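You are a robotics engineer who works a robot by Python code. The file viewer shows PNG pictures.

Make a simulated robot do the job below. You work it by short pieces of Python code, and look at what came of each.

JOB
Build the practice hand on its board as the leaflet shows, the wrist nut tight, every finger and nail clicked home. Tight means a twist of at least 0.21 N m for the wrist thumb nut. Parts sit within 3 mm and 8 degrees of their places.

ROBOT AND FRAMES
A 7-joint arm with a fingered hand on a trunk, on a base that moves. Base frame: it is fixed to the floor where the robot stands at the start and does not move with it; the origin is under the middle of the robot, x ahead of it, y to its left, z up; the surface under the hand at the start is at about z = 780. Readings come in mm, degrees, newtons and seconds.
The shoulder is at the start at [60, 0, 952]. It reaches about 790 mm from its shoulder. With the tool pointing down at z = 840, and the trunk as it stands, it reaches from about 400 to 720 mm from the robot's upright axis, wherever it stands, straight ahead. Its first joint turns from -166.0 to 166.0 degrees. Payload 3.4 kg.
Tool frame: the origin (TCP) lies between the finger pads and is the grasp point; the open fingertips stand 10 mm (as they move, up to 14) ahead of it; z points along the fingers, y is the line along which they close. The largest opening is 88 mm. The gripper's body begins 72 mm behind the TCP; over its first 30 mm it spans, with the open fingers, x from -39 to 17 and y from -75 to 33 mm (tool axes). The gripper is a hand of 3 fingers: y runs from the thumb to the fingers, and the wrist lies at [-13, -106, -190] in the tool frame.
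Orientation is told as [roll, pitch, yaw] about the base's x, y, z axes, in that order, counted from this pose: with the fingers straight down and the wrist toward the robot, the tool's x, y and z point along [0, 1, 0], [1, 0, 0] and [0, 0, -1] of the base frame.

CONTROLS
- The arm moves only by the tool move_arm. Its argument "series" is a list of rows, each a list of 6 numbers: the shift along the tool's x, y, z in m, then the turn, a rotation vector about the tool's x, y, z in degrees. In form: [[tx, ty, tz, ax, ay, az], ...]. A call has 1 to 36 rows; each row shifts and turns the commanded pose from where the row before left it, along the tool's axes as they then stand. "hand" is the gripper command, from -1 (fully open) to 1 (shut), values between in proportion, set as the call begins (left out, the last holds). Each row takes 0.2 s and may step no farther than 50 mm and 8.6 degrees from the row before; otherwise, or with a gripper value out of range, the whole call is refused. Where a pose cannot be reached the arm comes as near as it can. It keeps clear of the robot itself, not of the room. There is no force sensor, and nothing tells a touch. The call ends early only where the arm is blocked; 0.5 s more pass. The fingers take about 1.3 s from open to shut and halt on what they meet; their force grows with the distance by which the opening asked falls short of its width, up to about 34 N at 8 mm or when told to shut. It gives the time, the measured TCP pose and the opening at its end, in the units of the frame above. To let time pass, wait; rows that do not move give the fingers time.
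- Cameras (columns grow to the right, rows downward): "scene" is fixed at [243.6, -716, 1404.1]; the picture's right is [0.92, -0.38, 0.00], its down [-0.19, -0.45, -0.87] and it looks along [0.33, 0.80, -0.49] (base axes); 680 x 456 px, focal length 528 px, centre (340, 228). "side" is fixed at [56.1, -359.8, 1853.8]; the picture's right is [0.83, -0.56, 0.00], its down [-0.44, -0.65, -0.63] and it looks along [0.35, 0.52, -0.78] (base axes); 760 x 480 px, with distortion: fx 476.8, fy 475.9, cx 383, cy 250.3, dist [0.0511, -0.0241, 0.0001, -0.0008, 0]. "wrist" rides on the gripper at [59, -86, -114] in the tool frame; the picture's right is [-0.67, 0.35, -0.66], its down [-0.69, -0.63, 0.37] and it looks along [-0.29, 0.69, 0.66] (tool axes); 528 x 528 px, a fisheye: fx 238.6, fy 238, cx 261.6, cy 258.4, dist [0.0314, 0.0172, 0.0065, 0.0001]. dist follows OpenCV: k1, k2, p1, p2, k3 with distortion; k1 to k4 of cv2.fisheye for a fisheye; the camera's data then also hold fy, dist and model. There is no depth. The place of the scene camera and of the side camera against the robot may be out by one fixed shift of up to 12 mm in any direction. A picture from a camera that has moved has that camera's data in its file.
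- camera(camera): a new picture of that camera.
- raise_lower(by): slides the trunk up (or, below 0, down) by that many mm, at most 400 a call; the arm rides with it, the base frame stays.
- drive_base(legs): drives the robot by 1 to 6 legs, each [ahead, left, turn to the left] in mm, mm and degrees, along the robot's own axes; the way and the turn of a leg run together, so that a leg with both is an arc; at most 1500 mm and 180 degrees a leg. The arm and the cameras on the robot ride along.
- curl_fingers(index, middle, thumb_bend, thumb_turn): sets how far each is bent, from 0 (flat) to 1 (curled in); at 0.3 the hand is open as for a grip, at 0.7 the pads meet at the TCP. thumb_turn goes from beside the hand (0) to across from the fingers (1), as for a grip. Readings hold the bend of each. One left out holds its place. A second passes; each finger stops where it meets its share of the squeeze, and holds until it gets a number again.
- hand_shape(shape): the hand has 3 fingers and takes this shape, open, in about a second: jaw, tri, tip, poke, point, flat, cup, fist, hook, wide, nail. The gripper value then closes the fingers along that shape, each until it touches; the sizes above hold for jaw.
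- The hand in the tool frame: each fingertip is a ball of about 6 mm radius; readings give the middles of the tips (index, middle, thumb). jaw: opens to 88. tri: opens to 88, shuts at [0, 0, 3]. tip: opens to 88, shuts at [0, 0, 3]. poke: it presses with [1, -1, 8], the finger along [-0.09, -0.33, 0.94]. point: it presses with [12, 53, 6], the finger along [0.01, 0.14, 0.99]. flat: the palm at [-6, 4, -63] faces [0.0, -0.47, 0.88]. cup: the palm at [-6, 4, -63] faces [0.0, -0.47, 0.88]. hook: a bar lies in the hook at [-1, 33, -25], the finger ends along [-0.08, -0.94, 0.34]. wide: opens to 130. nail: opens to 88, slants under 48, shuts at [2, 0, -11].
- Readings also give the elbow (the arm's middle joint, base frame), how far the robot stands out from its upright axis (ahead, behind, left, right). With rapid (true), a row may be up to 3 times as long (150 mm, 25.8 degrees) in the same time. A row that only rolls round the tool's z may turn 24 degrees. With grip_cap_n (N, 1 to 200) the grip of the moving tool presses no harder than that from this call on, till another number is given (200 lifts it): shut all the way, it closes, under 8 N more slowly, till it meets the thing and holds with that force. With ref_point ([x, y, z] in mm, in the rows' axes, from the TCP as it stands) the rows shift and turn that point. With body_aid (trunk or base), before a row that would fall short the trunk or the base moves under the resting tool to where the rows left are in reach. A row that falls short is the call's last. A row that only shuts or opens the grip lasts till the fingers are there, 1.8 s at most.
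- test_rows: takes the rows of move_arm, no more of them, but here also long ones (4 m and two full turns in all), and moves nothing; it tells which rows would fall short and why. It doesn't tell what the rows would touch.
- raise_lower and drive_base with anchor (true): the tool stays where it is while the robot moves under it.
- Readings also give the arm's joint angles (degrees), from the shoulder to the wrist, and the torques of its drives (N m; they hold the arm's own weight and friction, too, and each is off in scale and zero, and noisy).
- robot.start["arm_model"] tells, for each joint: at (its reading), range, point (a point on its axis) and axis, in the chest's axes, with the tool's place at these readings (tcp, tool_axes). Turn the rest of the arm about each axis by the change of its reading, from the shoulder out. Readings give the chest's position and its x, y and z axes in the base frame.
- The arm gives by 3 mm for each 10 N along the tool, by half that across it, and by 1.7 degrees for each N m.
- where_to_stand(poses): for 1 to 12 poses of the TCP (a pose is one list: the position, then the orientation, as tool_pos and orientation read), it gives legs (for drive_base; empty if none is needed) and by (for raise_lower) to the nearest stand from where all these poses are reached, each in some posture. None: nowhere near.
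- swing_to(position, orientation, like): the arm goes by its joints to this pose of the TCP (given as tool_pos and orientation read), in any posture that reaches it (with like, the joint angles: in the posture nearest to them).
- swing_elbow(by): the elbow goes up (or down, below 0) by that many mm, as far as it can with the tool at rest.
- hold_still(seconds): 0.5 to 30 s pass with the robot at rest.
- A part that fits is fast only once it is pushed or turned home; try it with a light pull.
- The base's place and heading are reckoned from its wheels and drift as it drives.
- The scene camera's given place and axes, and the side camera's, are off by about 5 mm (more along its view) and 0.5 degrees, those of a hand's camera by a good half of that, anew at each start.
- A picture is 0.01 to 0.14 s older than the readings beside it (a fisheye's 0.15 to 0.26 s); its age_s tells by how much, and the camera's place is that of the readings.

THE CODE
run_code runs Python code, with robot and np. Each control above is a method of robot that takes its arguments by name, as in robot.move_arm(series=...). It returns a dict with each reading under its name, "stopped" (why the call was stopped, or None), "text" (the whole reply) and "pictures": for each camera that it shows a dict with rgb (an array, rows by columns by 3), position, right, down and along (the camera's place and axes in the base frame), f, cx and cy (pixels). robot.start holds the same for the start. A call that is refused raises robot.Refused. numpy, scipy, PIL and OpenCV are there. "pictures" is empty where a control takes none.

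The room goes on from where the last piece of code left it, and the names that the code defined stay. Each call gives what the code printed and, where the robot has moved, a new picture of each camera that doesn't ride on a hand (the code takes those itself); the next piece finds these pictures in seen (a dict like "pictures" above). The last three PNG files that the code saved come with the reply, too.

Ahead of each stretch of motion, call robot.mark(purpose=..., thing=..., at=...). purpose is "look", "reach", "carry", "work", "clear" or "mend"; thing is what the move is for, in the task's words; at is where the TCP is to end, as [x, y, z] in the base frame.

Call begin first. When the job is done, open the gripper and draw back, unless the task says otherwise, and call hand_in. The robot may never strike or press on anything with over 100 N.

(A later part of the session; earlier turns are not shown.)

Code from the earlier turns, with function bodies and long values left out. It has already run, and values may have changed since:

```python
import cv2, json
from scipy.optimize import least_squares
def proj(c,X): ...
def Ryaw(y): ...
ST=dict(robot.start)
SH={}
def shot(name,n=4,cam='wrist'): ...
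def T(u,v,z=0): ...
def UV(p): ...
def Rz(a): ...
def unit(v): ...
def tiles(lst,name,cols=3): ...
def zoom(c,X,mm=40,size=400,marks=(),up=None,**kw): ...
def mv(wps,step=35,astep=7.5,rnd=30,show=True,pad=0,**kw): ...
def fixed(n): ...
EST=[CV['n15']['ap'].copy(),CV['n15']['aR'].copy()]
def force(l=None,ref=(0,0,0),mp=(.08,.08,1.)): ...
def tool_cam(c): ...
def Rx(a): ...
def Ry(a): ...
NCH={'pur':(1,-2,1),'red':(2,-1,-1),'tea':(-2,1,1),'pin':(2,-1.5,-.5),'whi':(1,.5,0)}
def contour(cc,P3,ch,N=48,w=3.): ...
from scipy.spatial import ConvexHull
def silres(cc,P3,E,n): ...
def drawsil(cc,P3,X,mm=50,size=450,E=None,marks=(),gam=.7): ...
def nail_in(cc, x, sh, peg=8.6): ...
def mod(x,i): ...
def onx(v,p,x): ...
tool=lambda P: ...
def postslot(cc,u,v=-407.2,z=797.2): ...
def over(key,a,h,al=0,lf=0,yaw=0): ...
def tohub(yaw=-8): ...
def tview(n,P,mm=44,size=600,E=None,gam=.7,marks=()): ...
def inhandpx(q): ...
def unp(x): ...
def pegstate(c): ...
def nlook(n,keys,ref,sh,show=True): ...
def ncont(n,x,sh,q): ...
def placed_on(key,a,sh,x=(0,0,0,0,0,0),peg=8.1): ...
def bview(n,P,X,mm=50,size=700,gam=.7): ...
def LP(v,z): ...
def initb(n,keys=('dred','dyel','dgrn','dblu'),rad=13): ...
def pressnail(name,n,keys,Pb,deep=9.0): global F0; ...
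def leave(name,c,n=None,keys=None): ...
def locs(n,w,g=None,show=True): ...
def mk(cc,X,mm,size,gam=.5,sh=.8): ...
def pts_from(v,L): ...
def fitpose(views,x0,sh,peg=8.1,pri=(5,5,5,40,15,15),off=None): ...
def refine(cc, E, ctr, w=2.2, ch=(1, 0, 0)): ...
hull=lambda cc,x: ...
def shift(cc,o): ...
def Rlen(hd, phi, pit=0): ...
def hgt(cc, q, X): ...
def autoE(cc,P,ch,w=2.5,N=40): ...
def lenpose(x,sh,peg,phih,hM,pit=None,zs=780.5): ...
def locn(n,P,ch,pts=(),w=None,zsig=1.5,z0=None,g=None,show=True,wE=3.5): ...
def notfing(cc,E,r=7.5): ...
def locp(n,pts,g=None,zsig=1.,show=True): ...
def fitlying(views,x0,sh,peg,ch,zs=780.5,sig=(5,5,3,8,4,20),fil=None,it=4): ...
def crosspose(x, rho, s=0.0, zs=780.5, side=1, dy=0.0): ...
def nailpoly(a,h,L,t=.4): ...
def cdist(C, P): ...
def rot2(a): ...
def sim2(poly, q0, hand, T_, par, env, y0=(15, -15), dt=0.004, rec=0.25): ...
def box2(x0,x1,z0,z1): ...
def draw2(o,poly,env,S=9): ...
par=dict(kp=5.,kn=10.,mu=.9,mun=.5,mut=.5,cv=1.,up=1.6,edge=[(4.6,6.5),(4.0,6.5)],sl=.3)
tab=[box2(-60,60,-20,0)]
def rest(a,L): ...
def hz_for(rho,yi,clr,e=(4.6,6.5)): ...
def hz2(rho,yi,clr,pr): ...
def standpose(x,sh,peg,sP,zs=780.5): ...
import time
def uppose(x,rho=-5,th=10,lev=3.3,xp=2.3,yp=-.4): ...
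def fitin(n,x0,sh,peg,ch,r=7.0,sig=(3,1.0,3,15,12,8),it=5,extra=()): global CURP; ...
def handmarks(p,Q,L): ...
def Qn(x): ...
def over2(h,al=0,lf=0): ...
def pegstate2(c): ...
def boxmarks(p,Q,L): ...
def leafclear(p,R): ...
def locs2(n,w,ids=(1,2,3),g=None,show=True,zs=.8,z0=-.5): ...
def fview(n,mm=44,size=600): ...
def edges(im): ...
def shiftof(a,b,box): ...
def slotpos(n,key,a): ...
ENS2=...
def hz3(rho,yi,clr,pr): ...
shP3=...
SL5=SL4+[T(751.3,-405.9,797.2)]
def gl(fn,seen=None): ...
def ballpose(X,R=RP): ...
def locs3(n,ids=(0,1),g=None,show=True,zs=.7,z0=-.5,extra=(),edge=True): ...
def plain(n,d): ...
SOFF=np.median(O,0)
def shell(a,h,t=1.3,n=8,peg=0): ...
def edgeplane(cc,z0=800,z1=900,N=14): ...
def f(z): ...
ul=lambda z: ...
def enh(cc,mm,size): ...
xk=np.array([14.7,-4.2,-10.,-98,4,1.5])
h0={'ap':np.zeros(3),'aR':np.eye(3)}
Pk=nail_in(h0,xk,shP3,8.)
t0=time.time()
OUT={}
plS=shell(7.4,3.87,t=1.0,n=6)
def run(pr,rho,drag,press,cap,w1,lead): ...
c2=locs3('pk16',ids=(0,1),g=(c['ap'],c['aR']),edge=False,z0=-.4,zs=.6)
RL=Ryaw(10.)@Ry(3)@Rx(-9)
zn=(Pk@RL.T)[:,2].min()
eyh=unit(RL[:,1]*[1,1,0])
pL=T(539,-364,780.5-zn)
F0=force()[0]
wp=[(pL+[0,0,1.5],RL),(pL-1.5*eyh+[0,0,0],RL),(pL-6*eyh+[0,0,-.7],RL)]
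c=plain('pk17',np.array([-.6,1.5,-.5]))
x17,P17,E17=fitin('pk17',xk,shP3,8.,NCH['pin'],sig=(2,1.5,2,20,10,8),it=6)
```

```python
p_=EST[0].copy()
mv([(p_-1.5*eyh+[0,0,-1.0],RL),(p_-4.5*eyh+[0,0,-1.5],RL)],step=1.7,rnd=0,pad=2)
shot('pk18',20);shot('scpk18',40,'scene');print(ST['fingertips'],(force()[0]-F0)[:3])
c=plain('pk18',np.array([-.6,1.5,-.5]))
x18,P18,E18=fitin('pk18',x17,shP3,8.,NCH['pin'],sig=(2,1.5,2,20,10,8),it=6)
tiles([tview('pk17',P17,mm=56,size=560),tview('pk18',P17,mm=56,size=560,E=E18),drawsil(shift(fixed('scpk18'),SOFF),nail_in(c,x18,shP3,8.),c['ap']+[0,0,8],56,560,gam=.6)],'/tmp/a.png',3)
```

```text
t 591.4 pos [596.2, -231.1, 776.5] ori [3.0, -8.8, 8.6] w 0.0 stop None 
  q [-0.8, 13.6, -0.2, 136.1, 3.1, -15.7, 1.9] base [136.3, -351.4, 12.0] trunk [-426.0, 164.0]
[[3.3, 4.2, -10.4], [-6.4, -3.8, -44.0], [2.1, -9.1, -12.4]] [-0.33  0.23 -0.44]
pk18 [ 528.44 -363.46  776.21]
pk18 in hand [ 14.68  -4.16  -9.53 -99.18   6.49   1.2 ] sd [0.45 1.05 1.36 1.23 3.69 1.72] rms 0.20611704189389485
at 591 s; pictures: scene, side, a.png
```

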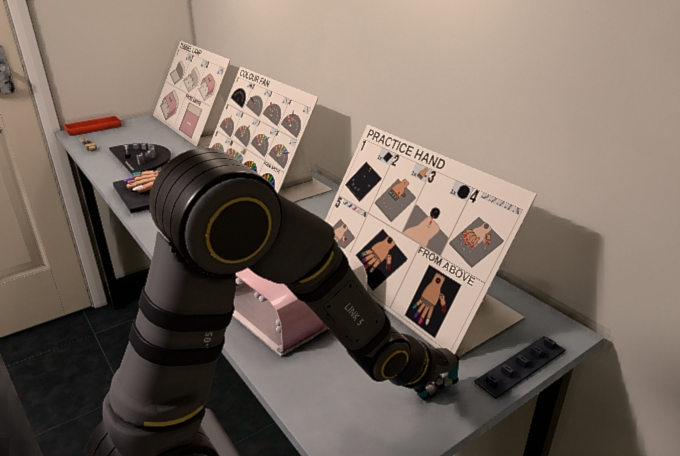

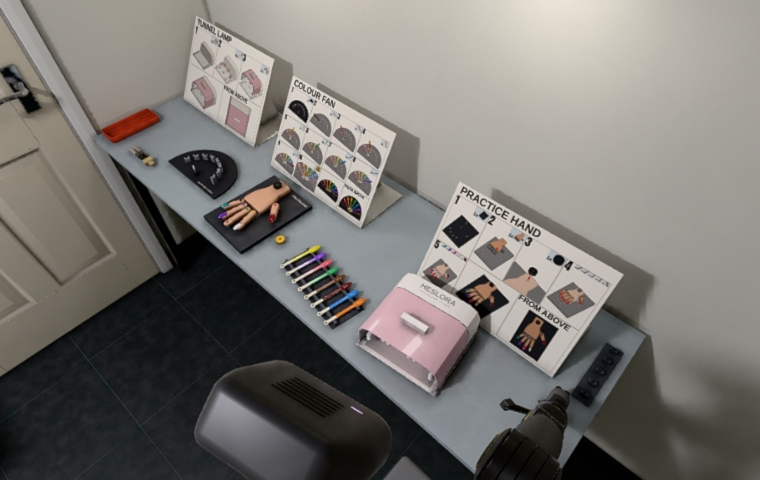

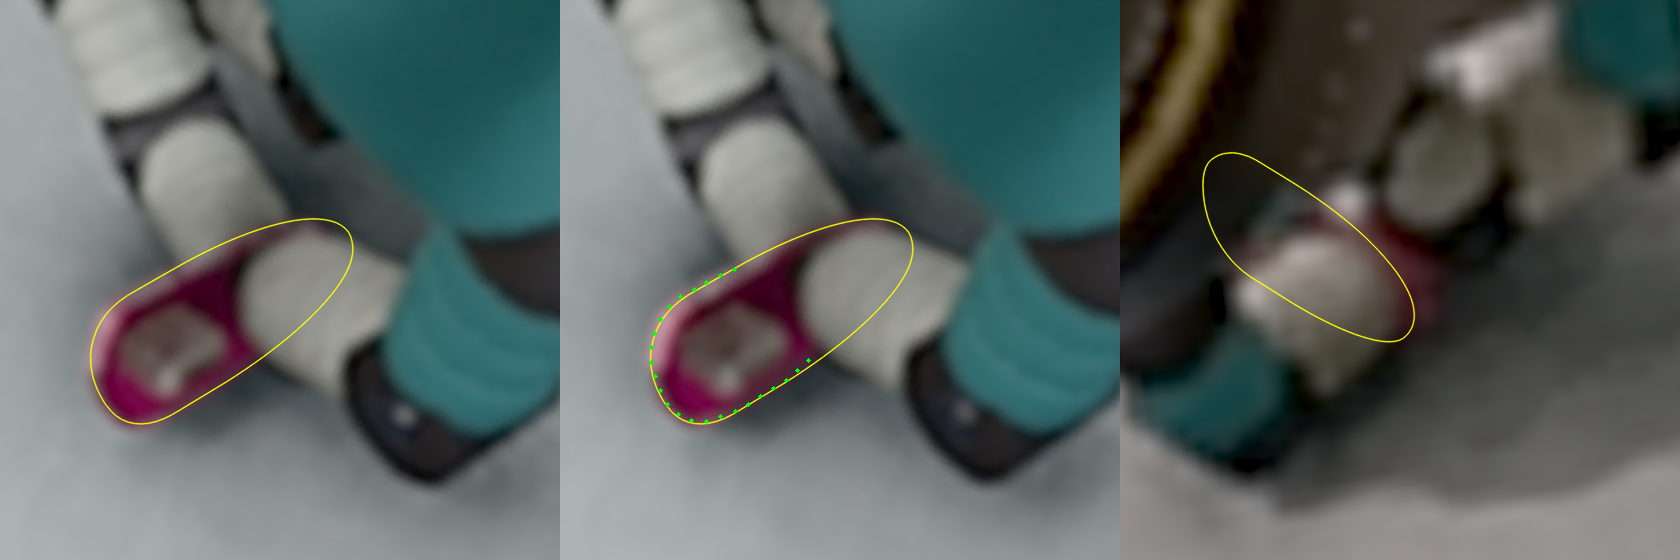

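```python
p_=EST[0].copy()
mv([(p_-1.0*eyh+[0,0,-1.0],RL),(p_-3.5*eyh+[0,0,-1.3],RL)],step=1.5,rnd=0,pad=2)
shot('pk19',20);shot('scpk19',40,'scene');print(ST['fingertips'],(force()[0]-F0)[:3],UV(EST[0]))
c=plain('pk19',np.array([-.6,1.5,-.5]))
x19,P19,E19=fitin('pk19',x18,shP3,8.,NCH['pin'],sig=(2,1.5,2,20,10,8),it=6)
tiles([tview('pk18',P17,mm=56,size=560),tview('pk19',P17,mm=56,size=560,E=E19),drawsil(shift(fixed('scpk19'),SOFF),nail_in(c,x19,shP3,8.),c['ap']+[0,0,8],56,560,gam=.6)],'/tmp/a.png',3)
```

```text
t 592.7 pos [594.0, -232.5, 776.5] ori [3.0, -8.9, 8.6] w 0.0 stop None 
  q [-0.9, 13.3, -0.2, 136.8, 3.2, -16.1, 1.9] base [136.3, -351.4, 12.0] trunk [-426.0, 164.0]
[[3.3, 4.2, -10.4], [-6.6, -2.7, -44.1], [2.1, -9.1, -12.4]] [-1.6   0.25 -1.61] [ 525.03 -363.15  774.82]
pk19 [ 526.62 -363.55  776.35]
pk19 in hand [ 14.74  -3.68 -10.13 -98.91   4.44   1.86] sd [0.47 1.12 1.43 1.25 3.37 1.63] rms 0.17115219506416965
at 593 s; pictures: scene, side, a.png
```

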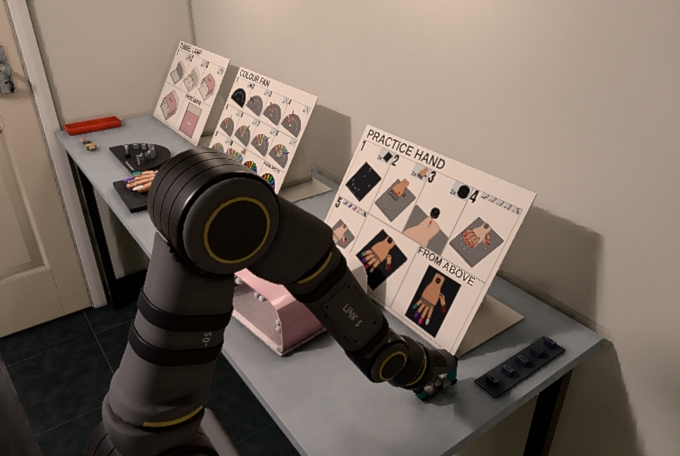

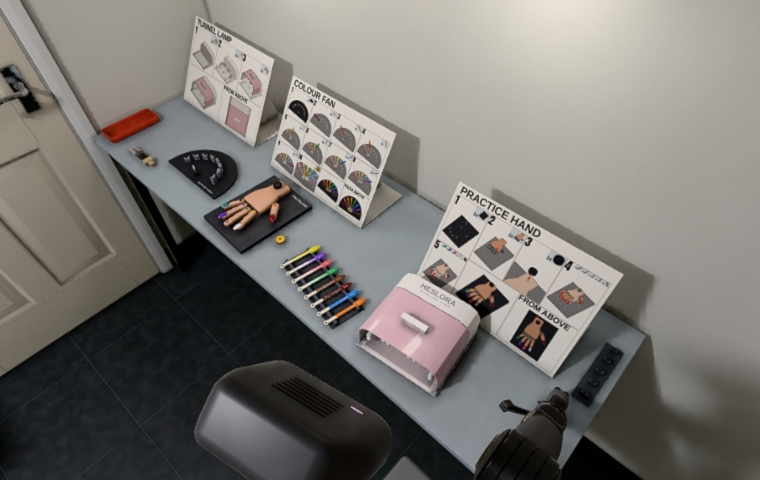

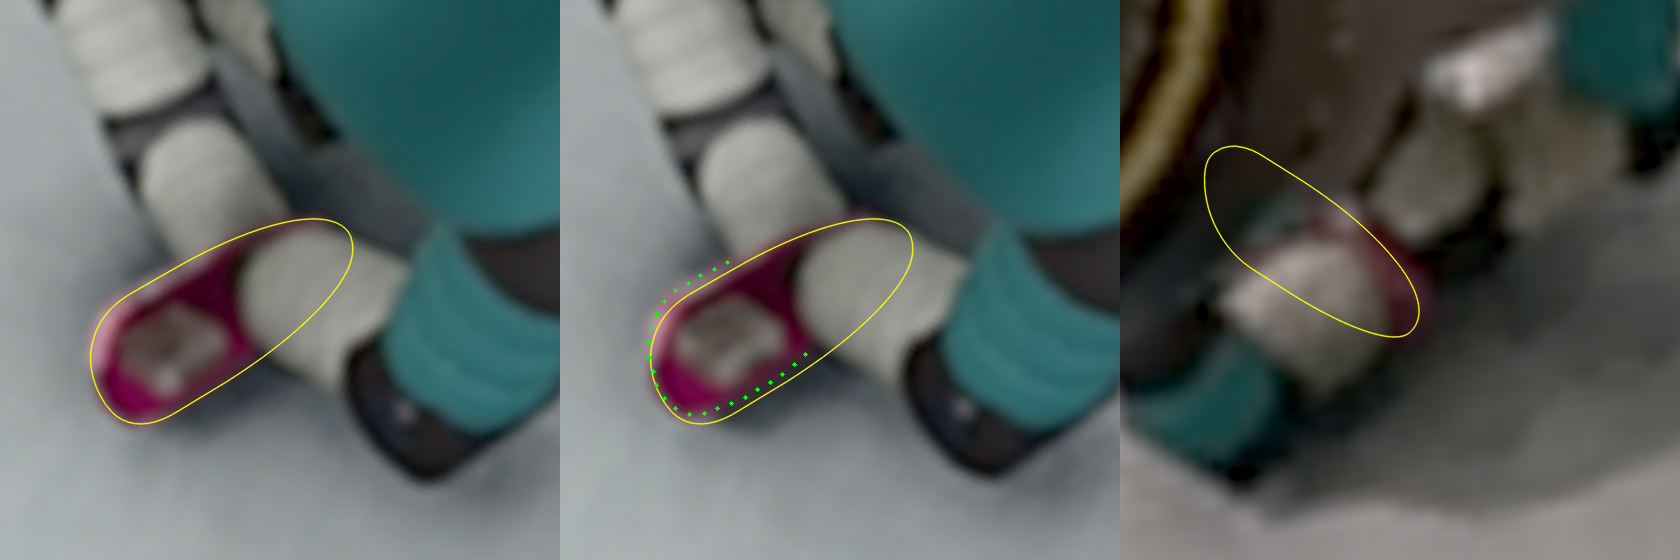

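```python
p_=EST[0].copy()
robot.mark(purpose='mend',thing='pink nail',at=[float(v_) for v_ in p_-10*eyh])
mv([(p_-8*eyh+[0,0,.2],RL),(p_-10*eyh+[0,0,.3],RL)],step=8.5,rnd=0,pad=2,hand=.875)
shot('pk20',20);shot('scpk20',40,'scene');print(ST['fingertips'],(force()[0]-F0)[:3],UV(EST[0]))
c=plain('pk20',np.array([-.6,1.5,-.5]))
x20,P20,E20=fitin('pk20',x19+[0,0,0,15,0,0],shP3,8.,NCH['pin'],sig=(2,3,2,30,10,12),it=6)
tiles([tview('pk19',P19,mm=56,size=560),tview('pk20',P20,mm=56,size=560,E=E20),drawsil(shift(fixed('scpk20'),SOFF),nail_in(c,x20,shP3,8.),c['ap']+[0,0,8],56,560,gam=.6)],'/tmp/a.png',3)
```

```text
t 594.2 pos [582.7, -234.2, 775.6] ori [3.0, -8.8, 8.6] w 4.4 stop None 
  q [-1.2, 11.6, -0.3, 139.1, 3.5, -16.8, 1.7] base [136.3, -351.4, 12.0] trunk [-426.0, 164.0]
[[2.5, 5.8, -9.8], [-6.6, -2.7, -44.1], [2.3, -10.6, -12.0]] [-0.99  0.44 -1.86] [ 515.04 -362.55  775.12]
pk20 [ 515.39 -362.8   774.88]
pk20 in hand [  16.58   -3.86  -11.16 -112.62    7.89   -1.72] sd [0.51 1.25 1.6  2.07 2.51 1.8 ] rms 0.12772865860749674
at 595 s; pictures: scene, side, a.png
```

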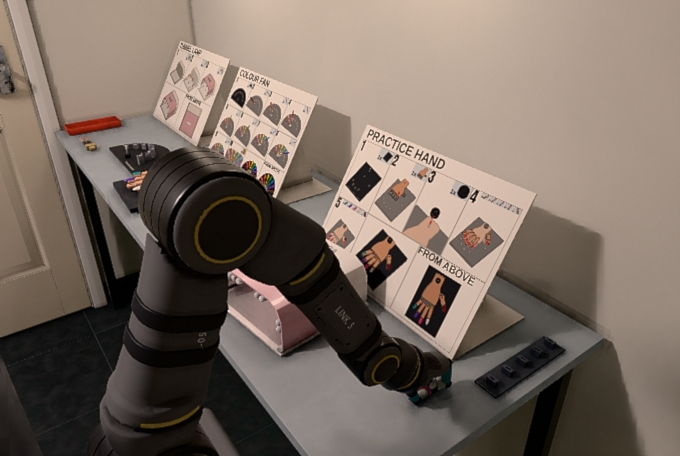

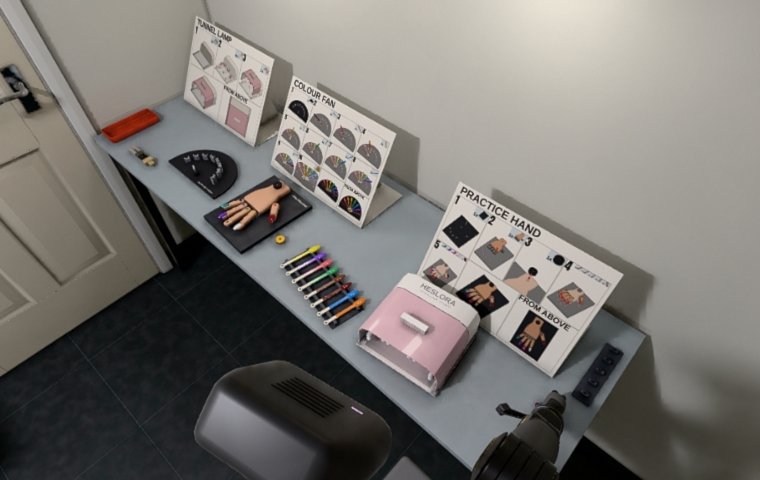

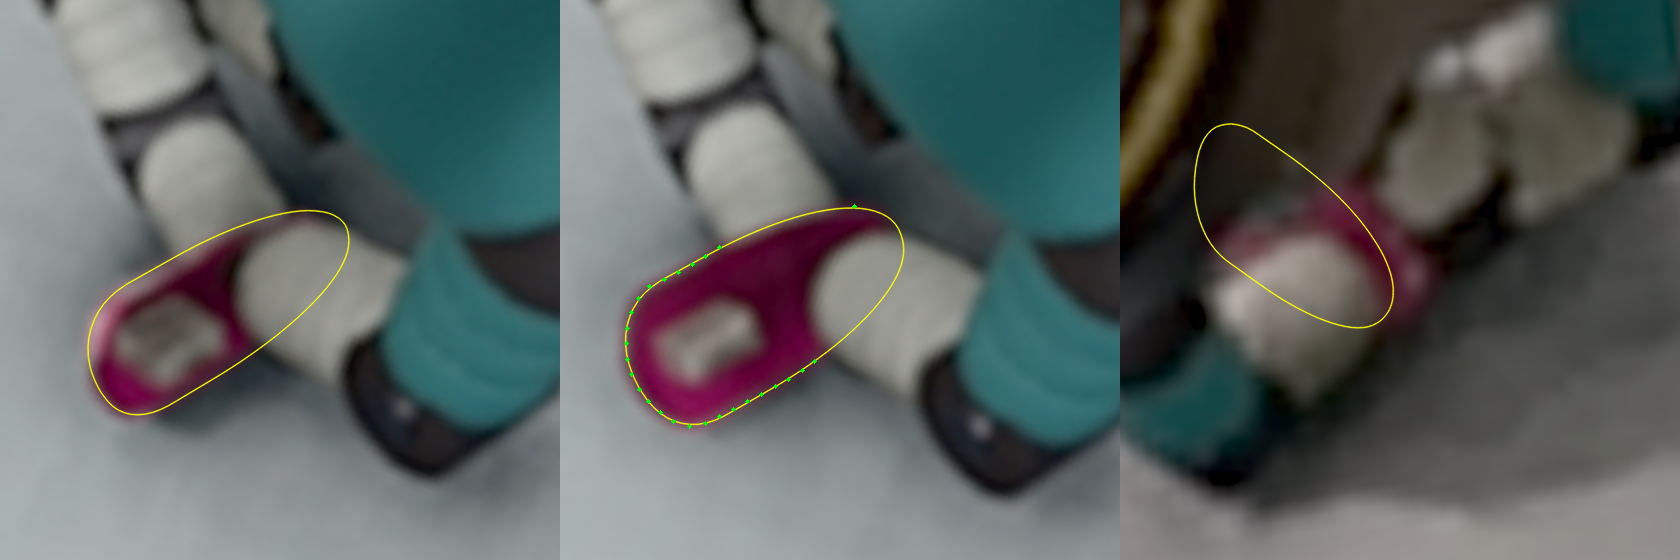

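```python
t0=time.time();OUT={}
ENS3=[dict(par,mu=mu,mun=mn,cv=cv,up=up,edge=[e0,e1],sl=sl,mut=mt,vmax=15.) for mu,mn,cv,up,e0,e1,sl,mt in[(1.,.5,.3,2.0,(4.6,6.5),(3.6,6.5),.3,.5),(1.,.3,.3,2.0,(4.6,6.5),(3.6,6.5),.3,.35),(.6,.3,.3,1.5,(5.2,6.2),(5.2,6.2),.2,.4),(1.,.8,.15,1.2,(4.2,6.5),(4.2,6.5),.6,.6)]]
def run2(pr,ang,Ls=12,z0=7.2,w=4.4):
    def hand(t):
        s=Ls*np.clip((t-.8)/1.2,0,1);x0=-2*np.clip((t-.2)/.5,0,1)
        return (x0-s*np.cos(np.radians(ang)),z0+s*np.sin(np.radians(ang)),-9,('w',6.35+w/2))
    return sim3(plS,[-1.5,7.25,np.radians(-104)],hand,2.3,pr,tab,y0=(8.55,-8.55),dt=.006,rec=.15)
for ang in(25,40,55):
    res=[]
    for k_,pr in enumerate(ENS3):
        o=run2(pr,ang);OUT[ang,k_]=o
        res.append([round(90+np.degrees(o[i][1][2])) for i in(5,7,9,11,13,-1)])
    print(ang,res)
print(time.time()-t0)
tiles([draw2(OUT[a_,k_][i],plS,tab) for a_,k_ in((25,0),(40,0),(40,1),(55,0)) for i in(5,8,11,13,-1)],'/tmp/a.png',5)
```

```text
25 [[-3, 12, 20, 21, 28, 28], [-13, -1, 16, 21, 28, 28], [-4, 12, 20, 18, 21, 21], [0, 15, 22, 19, 24, 25]]
40 [[-3, 9, 19, 26, 42, 44], [-13, -4, 5, 11, 23, 36], [-4, 8, 20, 22, 33, 36], [0, 9, 19, 24, 35, 39]]
55 [[-3, 3, 9, 10, 16, 35], [-13, -4, 1, 2, 5, 5], [-4, 4, 9, 17, 26, 20], [0, 6, 8, 6, 6, 6]]
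14.318009853363037
at 595 s; pictures: a.png
```

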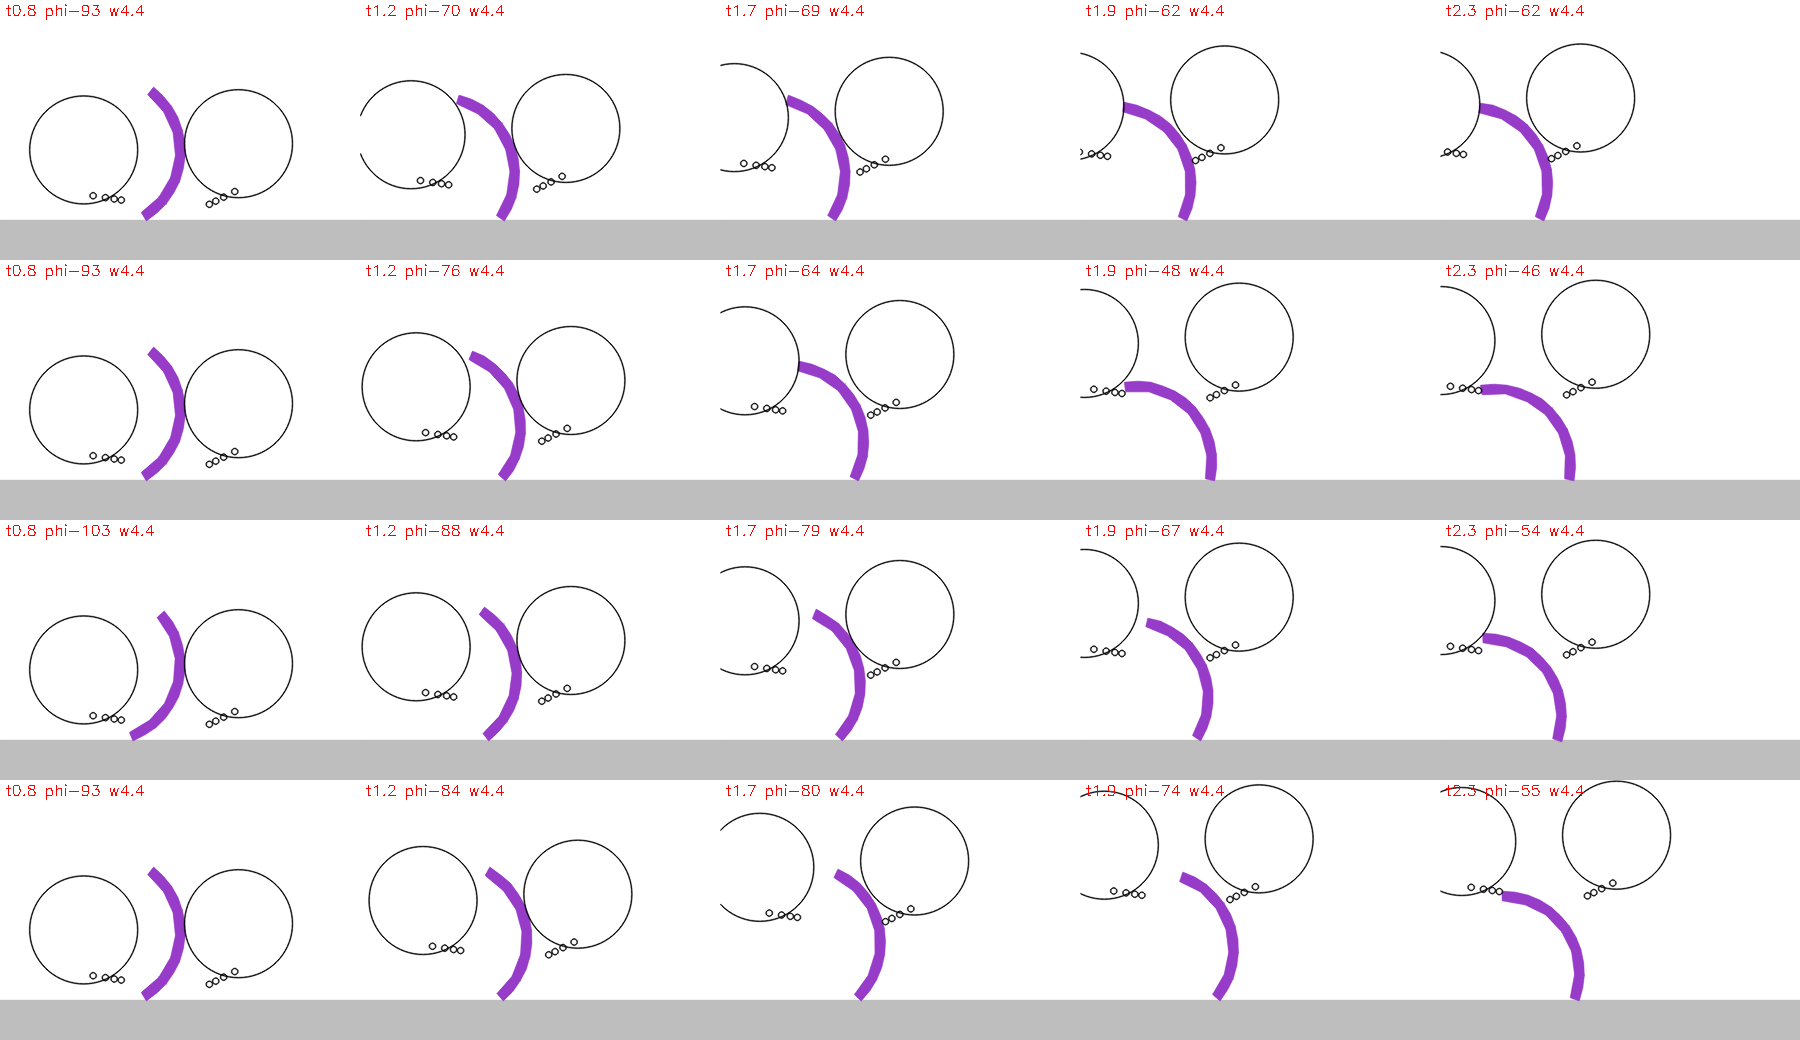

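```python
p_=EST[0].copy()
robot.mark(purpose='mend',thing='pink nail',at=[float(v_) for v_ in p_-9*eyh+[0,0,5.5]])
mv([(p_-.5*eyh+[0,0,1.0],RL),(p_-9*eyh+[0,0,5.5],RL)],step=2.2,rnd=0,pad=2)
shot('pk21',20);shot('scpk21',40,'scene');print(ST['fingertips'],(force()[0]-F0)[:3],UV(EST[0]))
c=plain('pk21',np.array([-.6,1.5,-.5]))
x21,P21,E21=fitin('pk21',x19+[1,0,3,20,0,0],shP3,8.,NCH['pin'],sig=(3,3,3,30,10,15),it=6)
tiles([tview('pk20',P20,mm=56,size=560),tview('pk21',P21,mm=56,size=560,E=E21),drawsil(shift(fixed('scpk21'),SOFF),nail_in(c,x21,shP3,8.),c['ap']+[0,0,8],56,560,gam=.6)],'/tmp/a.png',3)
```

```text
t 596.3 pos [573.6, -235.4, 780.8] ori [3.0, -8.8, 8.6] w 6.4 stop None 
  q [-1.4, 9.3, -0.4, 141.3, 3.9, -16.6, 1.4] base [136.3, -351.4, 12.0] trunk [-426.0, 164.0]
[[2.7, 8.8, -9.0], [-7.4, -3.7, -39.9], [2.0, -10.1, -10.8]] [ 0.32  0.25 -0.32] [ 506.06 -362.    780.62]
pk21 [ 505.71 -362.97  780.3 ]
pk21 in hand [  18.04   -0.48   -9.2  -109.41    2.75  -19.01] sd [0.91 2.48 2.97 3.18 3.2  1.93] rms 0.14613655006757967
at 596 s; pictures: scene, side, a.png
```

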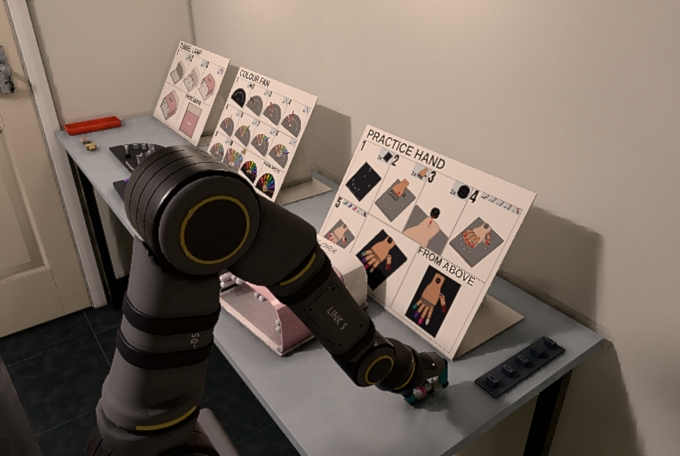

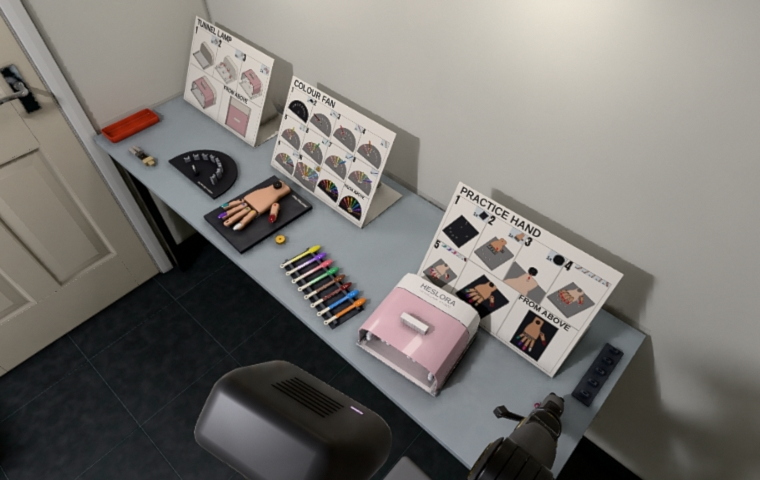

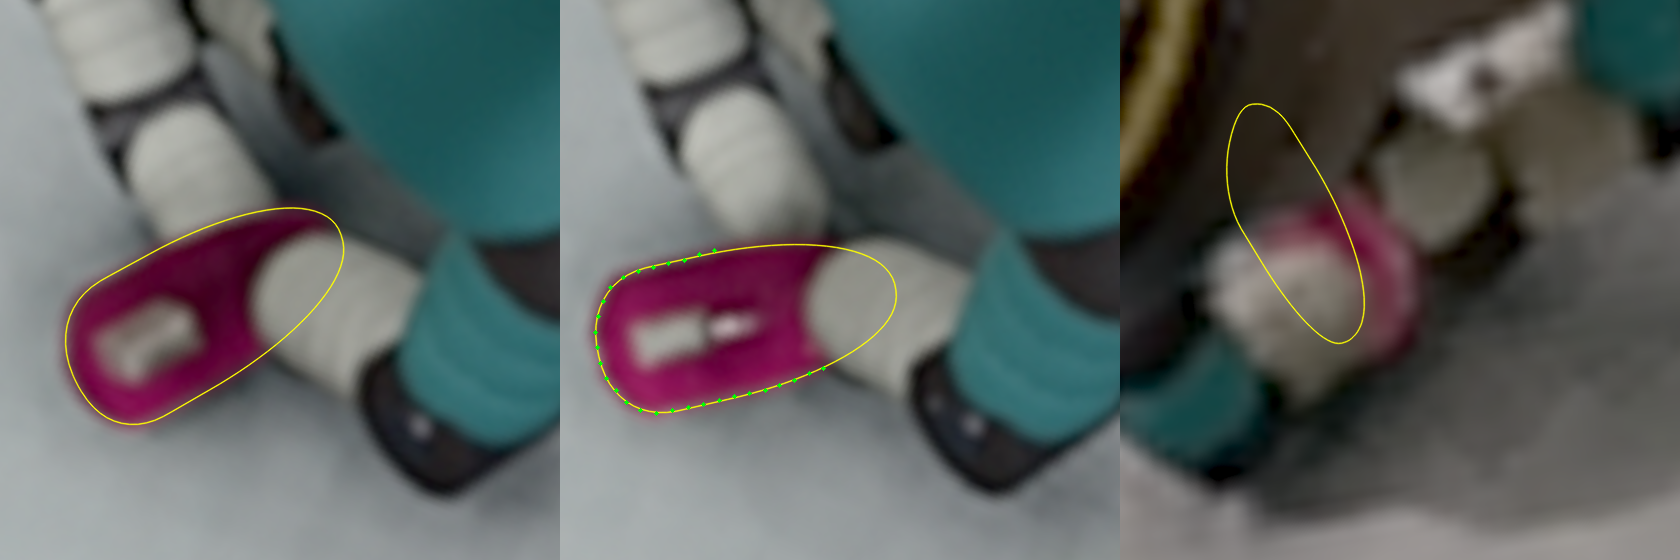

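```python
shot('pk21',40);shot('scpk21',80,'scene');shot('sdpk21',40,'side')
c=plain('pk21',np.array([-.6,1.5,.4]));cc=tool_cam(SH['pk21']);cc['ap']=np.zeros(3);cc['aR']=np.eye(3)
def pegbox(x,l=3.2,w=1.6,d=3.9,top_=3.):
    Q=np.array([[-1,0,0],[0,1,0],[0,0,-1.]])@Rz(x[5])@Ry(-x[4])@Rx(x[3])
    return np.array(x[:3])+np.array([[a,b,e] for e in(-d,top_) for a,b in((-l,-w),(l,-w),(l,w),(-l,w))])@Q.T
def tv2(n,x,mm=40,size=600,ctr=(12,0,-7),draw=True):
    cc=tool_cam(SH[n]);v=zoom(cc,np.array(ctr,float),mm,size,up=(0,0,-1),gam=.7,sharp=.8)
    if draw:
        P=nail_in(h0,x,shP3,8.);uv=proj(v,P);h=uv[ConvexHull(uv).vertices];cv2.polylines(v['im'],[np.round(h*16).astype(np.int32)],True,(255,255,0),1,cv2.LINE_AA,4)
        B=np.round(proj(v,pegbox(x))*16).astype(np.int32);cv2.polylines(v['im'],[B[:4]],True,(0,255,0),1,cv2.LINE_AA,4)
        for i in range(4):cv2.line(v['im'],tuple(int(a) for a in B[i]),tuple(int(a) for a in B[i+4]),(0,160,255),1,cv2.LINE_AA,4)
    return v['im']
def fitT(n,c,x0,zt=779.8,sig=(4,4,4,25,10,15),it=5,r=7.5,sh=None):
    sh=shP3 if sh is None else sh
    cc=tool_cam(SH[n]);x=np.array(x0,float);x0=x.copy()
    for _ in range(it):
        P=nail_in(h0,x,sh,8.);E,nn,ct=contour(cc,P,NCH['pin'],N=48,w=3.);E=E[ct>.5*np.percentile(ct,75)];ok=np.ones(len(E),bool)
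        for i,rr in((0,r-1.5),(2,r)):
            for k_ in(0,3,6,9):
                Xb=SH[n]['tips'][i]+[0,np.sign(SH[n]['tips'][i][1])*k_,0];q=proj(cc,Xb);ok&=np.linalg.norm(E-q,axis=1)>rr*238/np.linalg.norm(cc['position']-Xb)
        E=E[ok]
        s=least_squares(lambda z:np.r_[silres(cc,nail_in(h0,z,sh,8.),E,None)/.3,(z-x0)/sig,(nail_in(c,z,sh,8.)[:,2].min()-zt)/.5],x,loss='soft_l1');x=s.x
    print(n,x,'cost %.1f'%s.cost,'sd',np.sqrt(np.diag(np.linalg.inv(s.jac.T@s.jac))));return x
A_=[fitT('pk21',c,x0) for x0 in([18,0,-8,-110,3,-19],[17,2,-5,-140,3,-19],[17,3,-4,-165,3,-19])]
cs=shift(fixed('scpk21'),SOFF)
tiles([tv2('pk21',x) for x in A_]+[drawsil(cs,nail_in(c,x,shP3,8.),c['ap']+[0,0,8],56,600,gam=.6,marks=[c['ap']+c['aR']@SH['pk21']['tips'][i] for i in(0,2)]) for x in A_],'/tmp/a.png',3)
tiles([tv2(n,0,draw=False) for n in('pk16','pk20','pk21')],'/tmp/b.png',3)
```

```text
pk21 [ 505.71 -362.97  781.2 ]
pk21 [  16.85    2.76   -5.28 -113.25    2.74  -19.56] cost 3.6 sd [0.21 0.54 0.65 1.43 3.01 1.93]
pk21 [  15.74    5.9    -2.14 -159.92    4.28  -21.28] cost 4.2 sd [0.18 0.49 0.58 1.63 2.88 2.89]
pk21 [  15.74    5.91   -2.14 -159.98    4.23  -21.28] cost 3.6 sd [0.17 0.49 0.57 1.62 2.87 2.88]
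at 596 s; pictures: a.png, b.png
```

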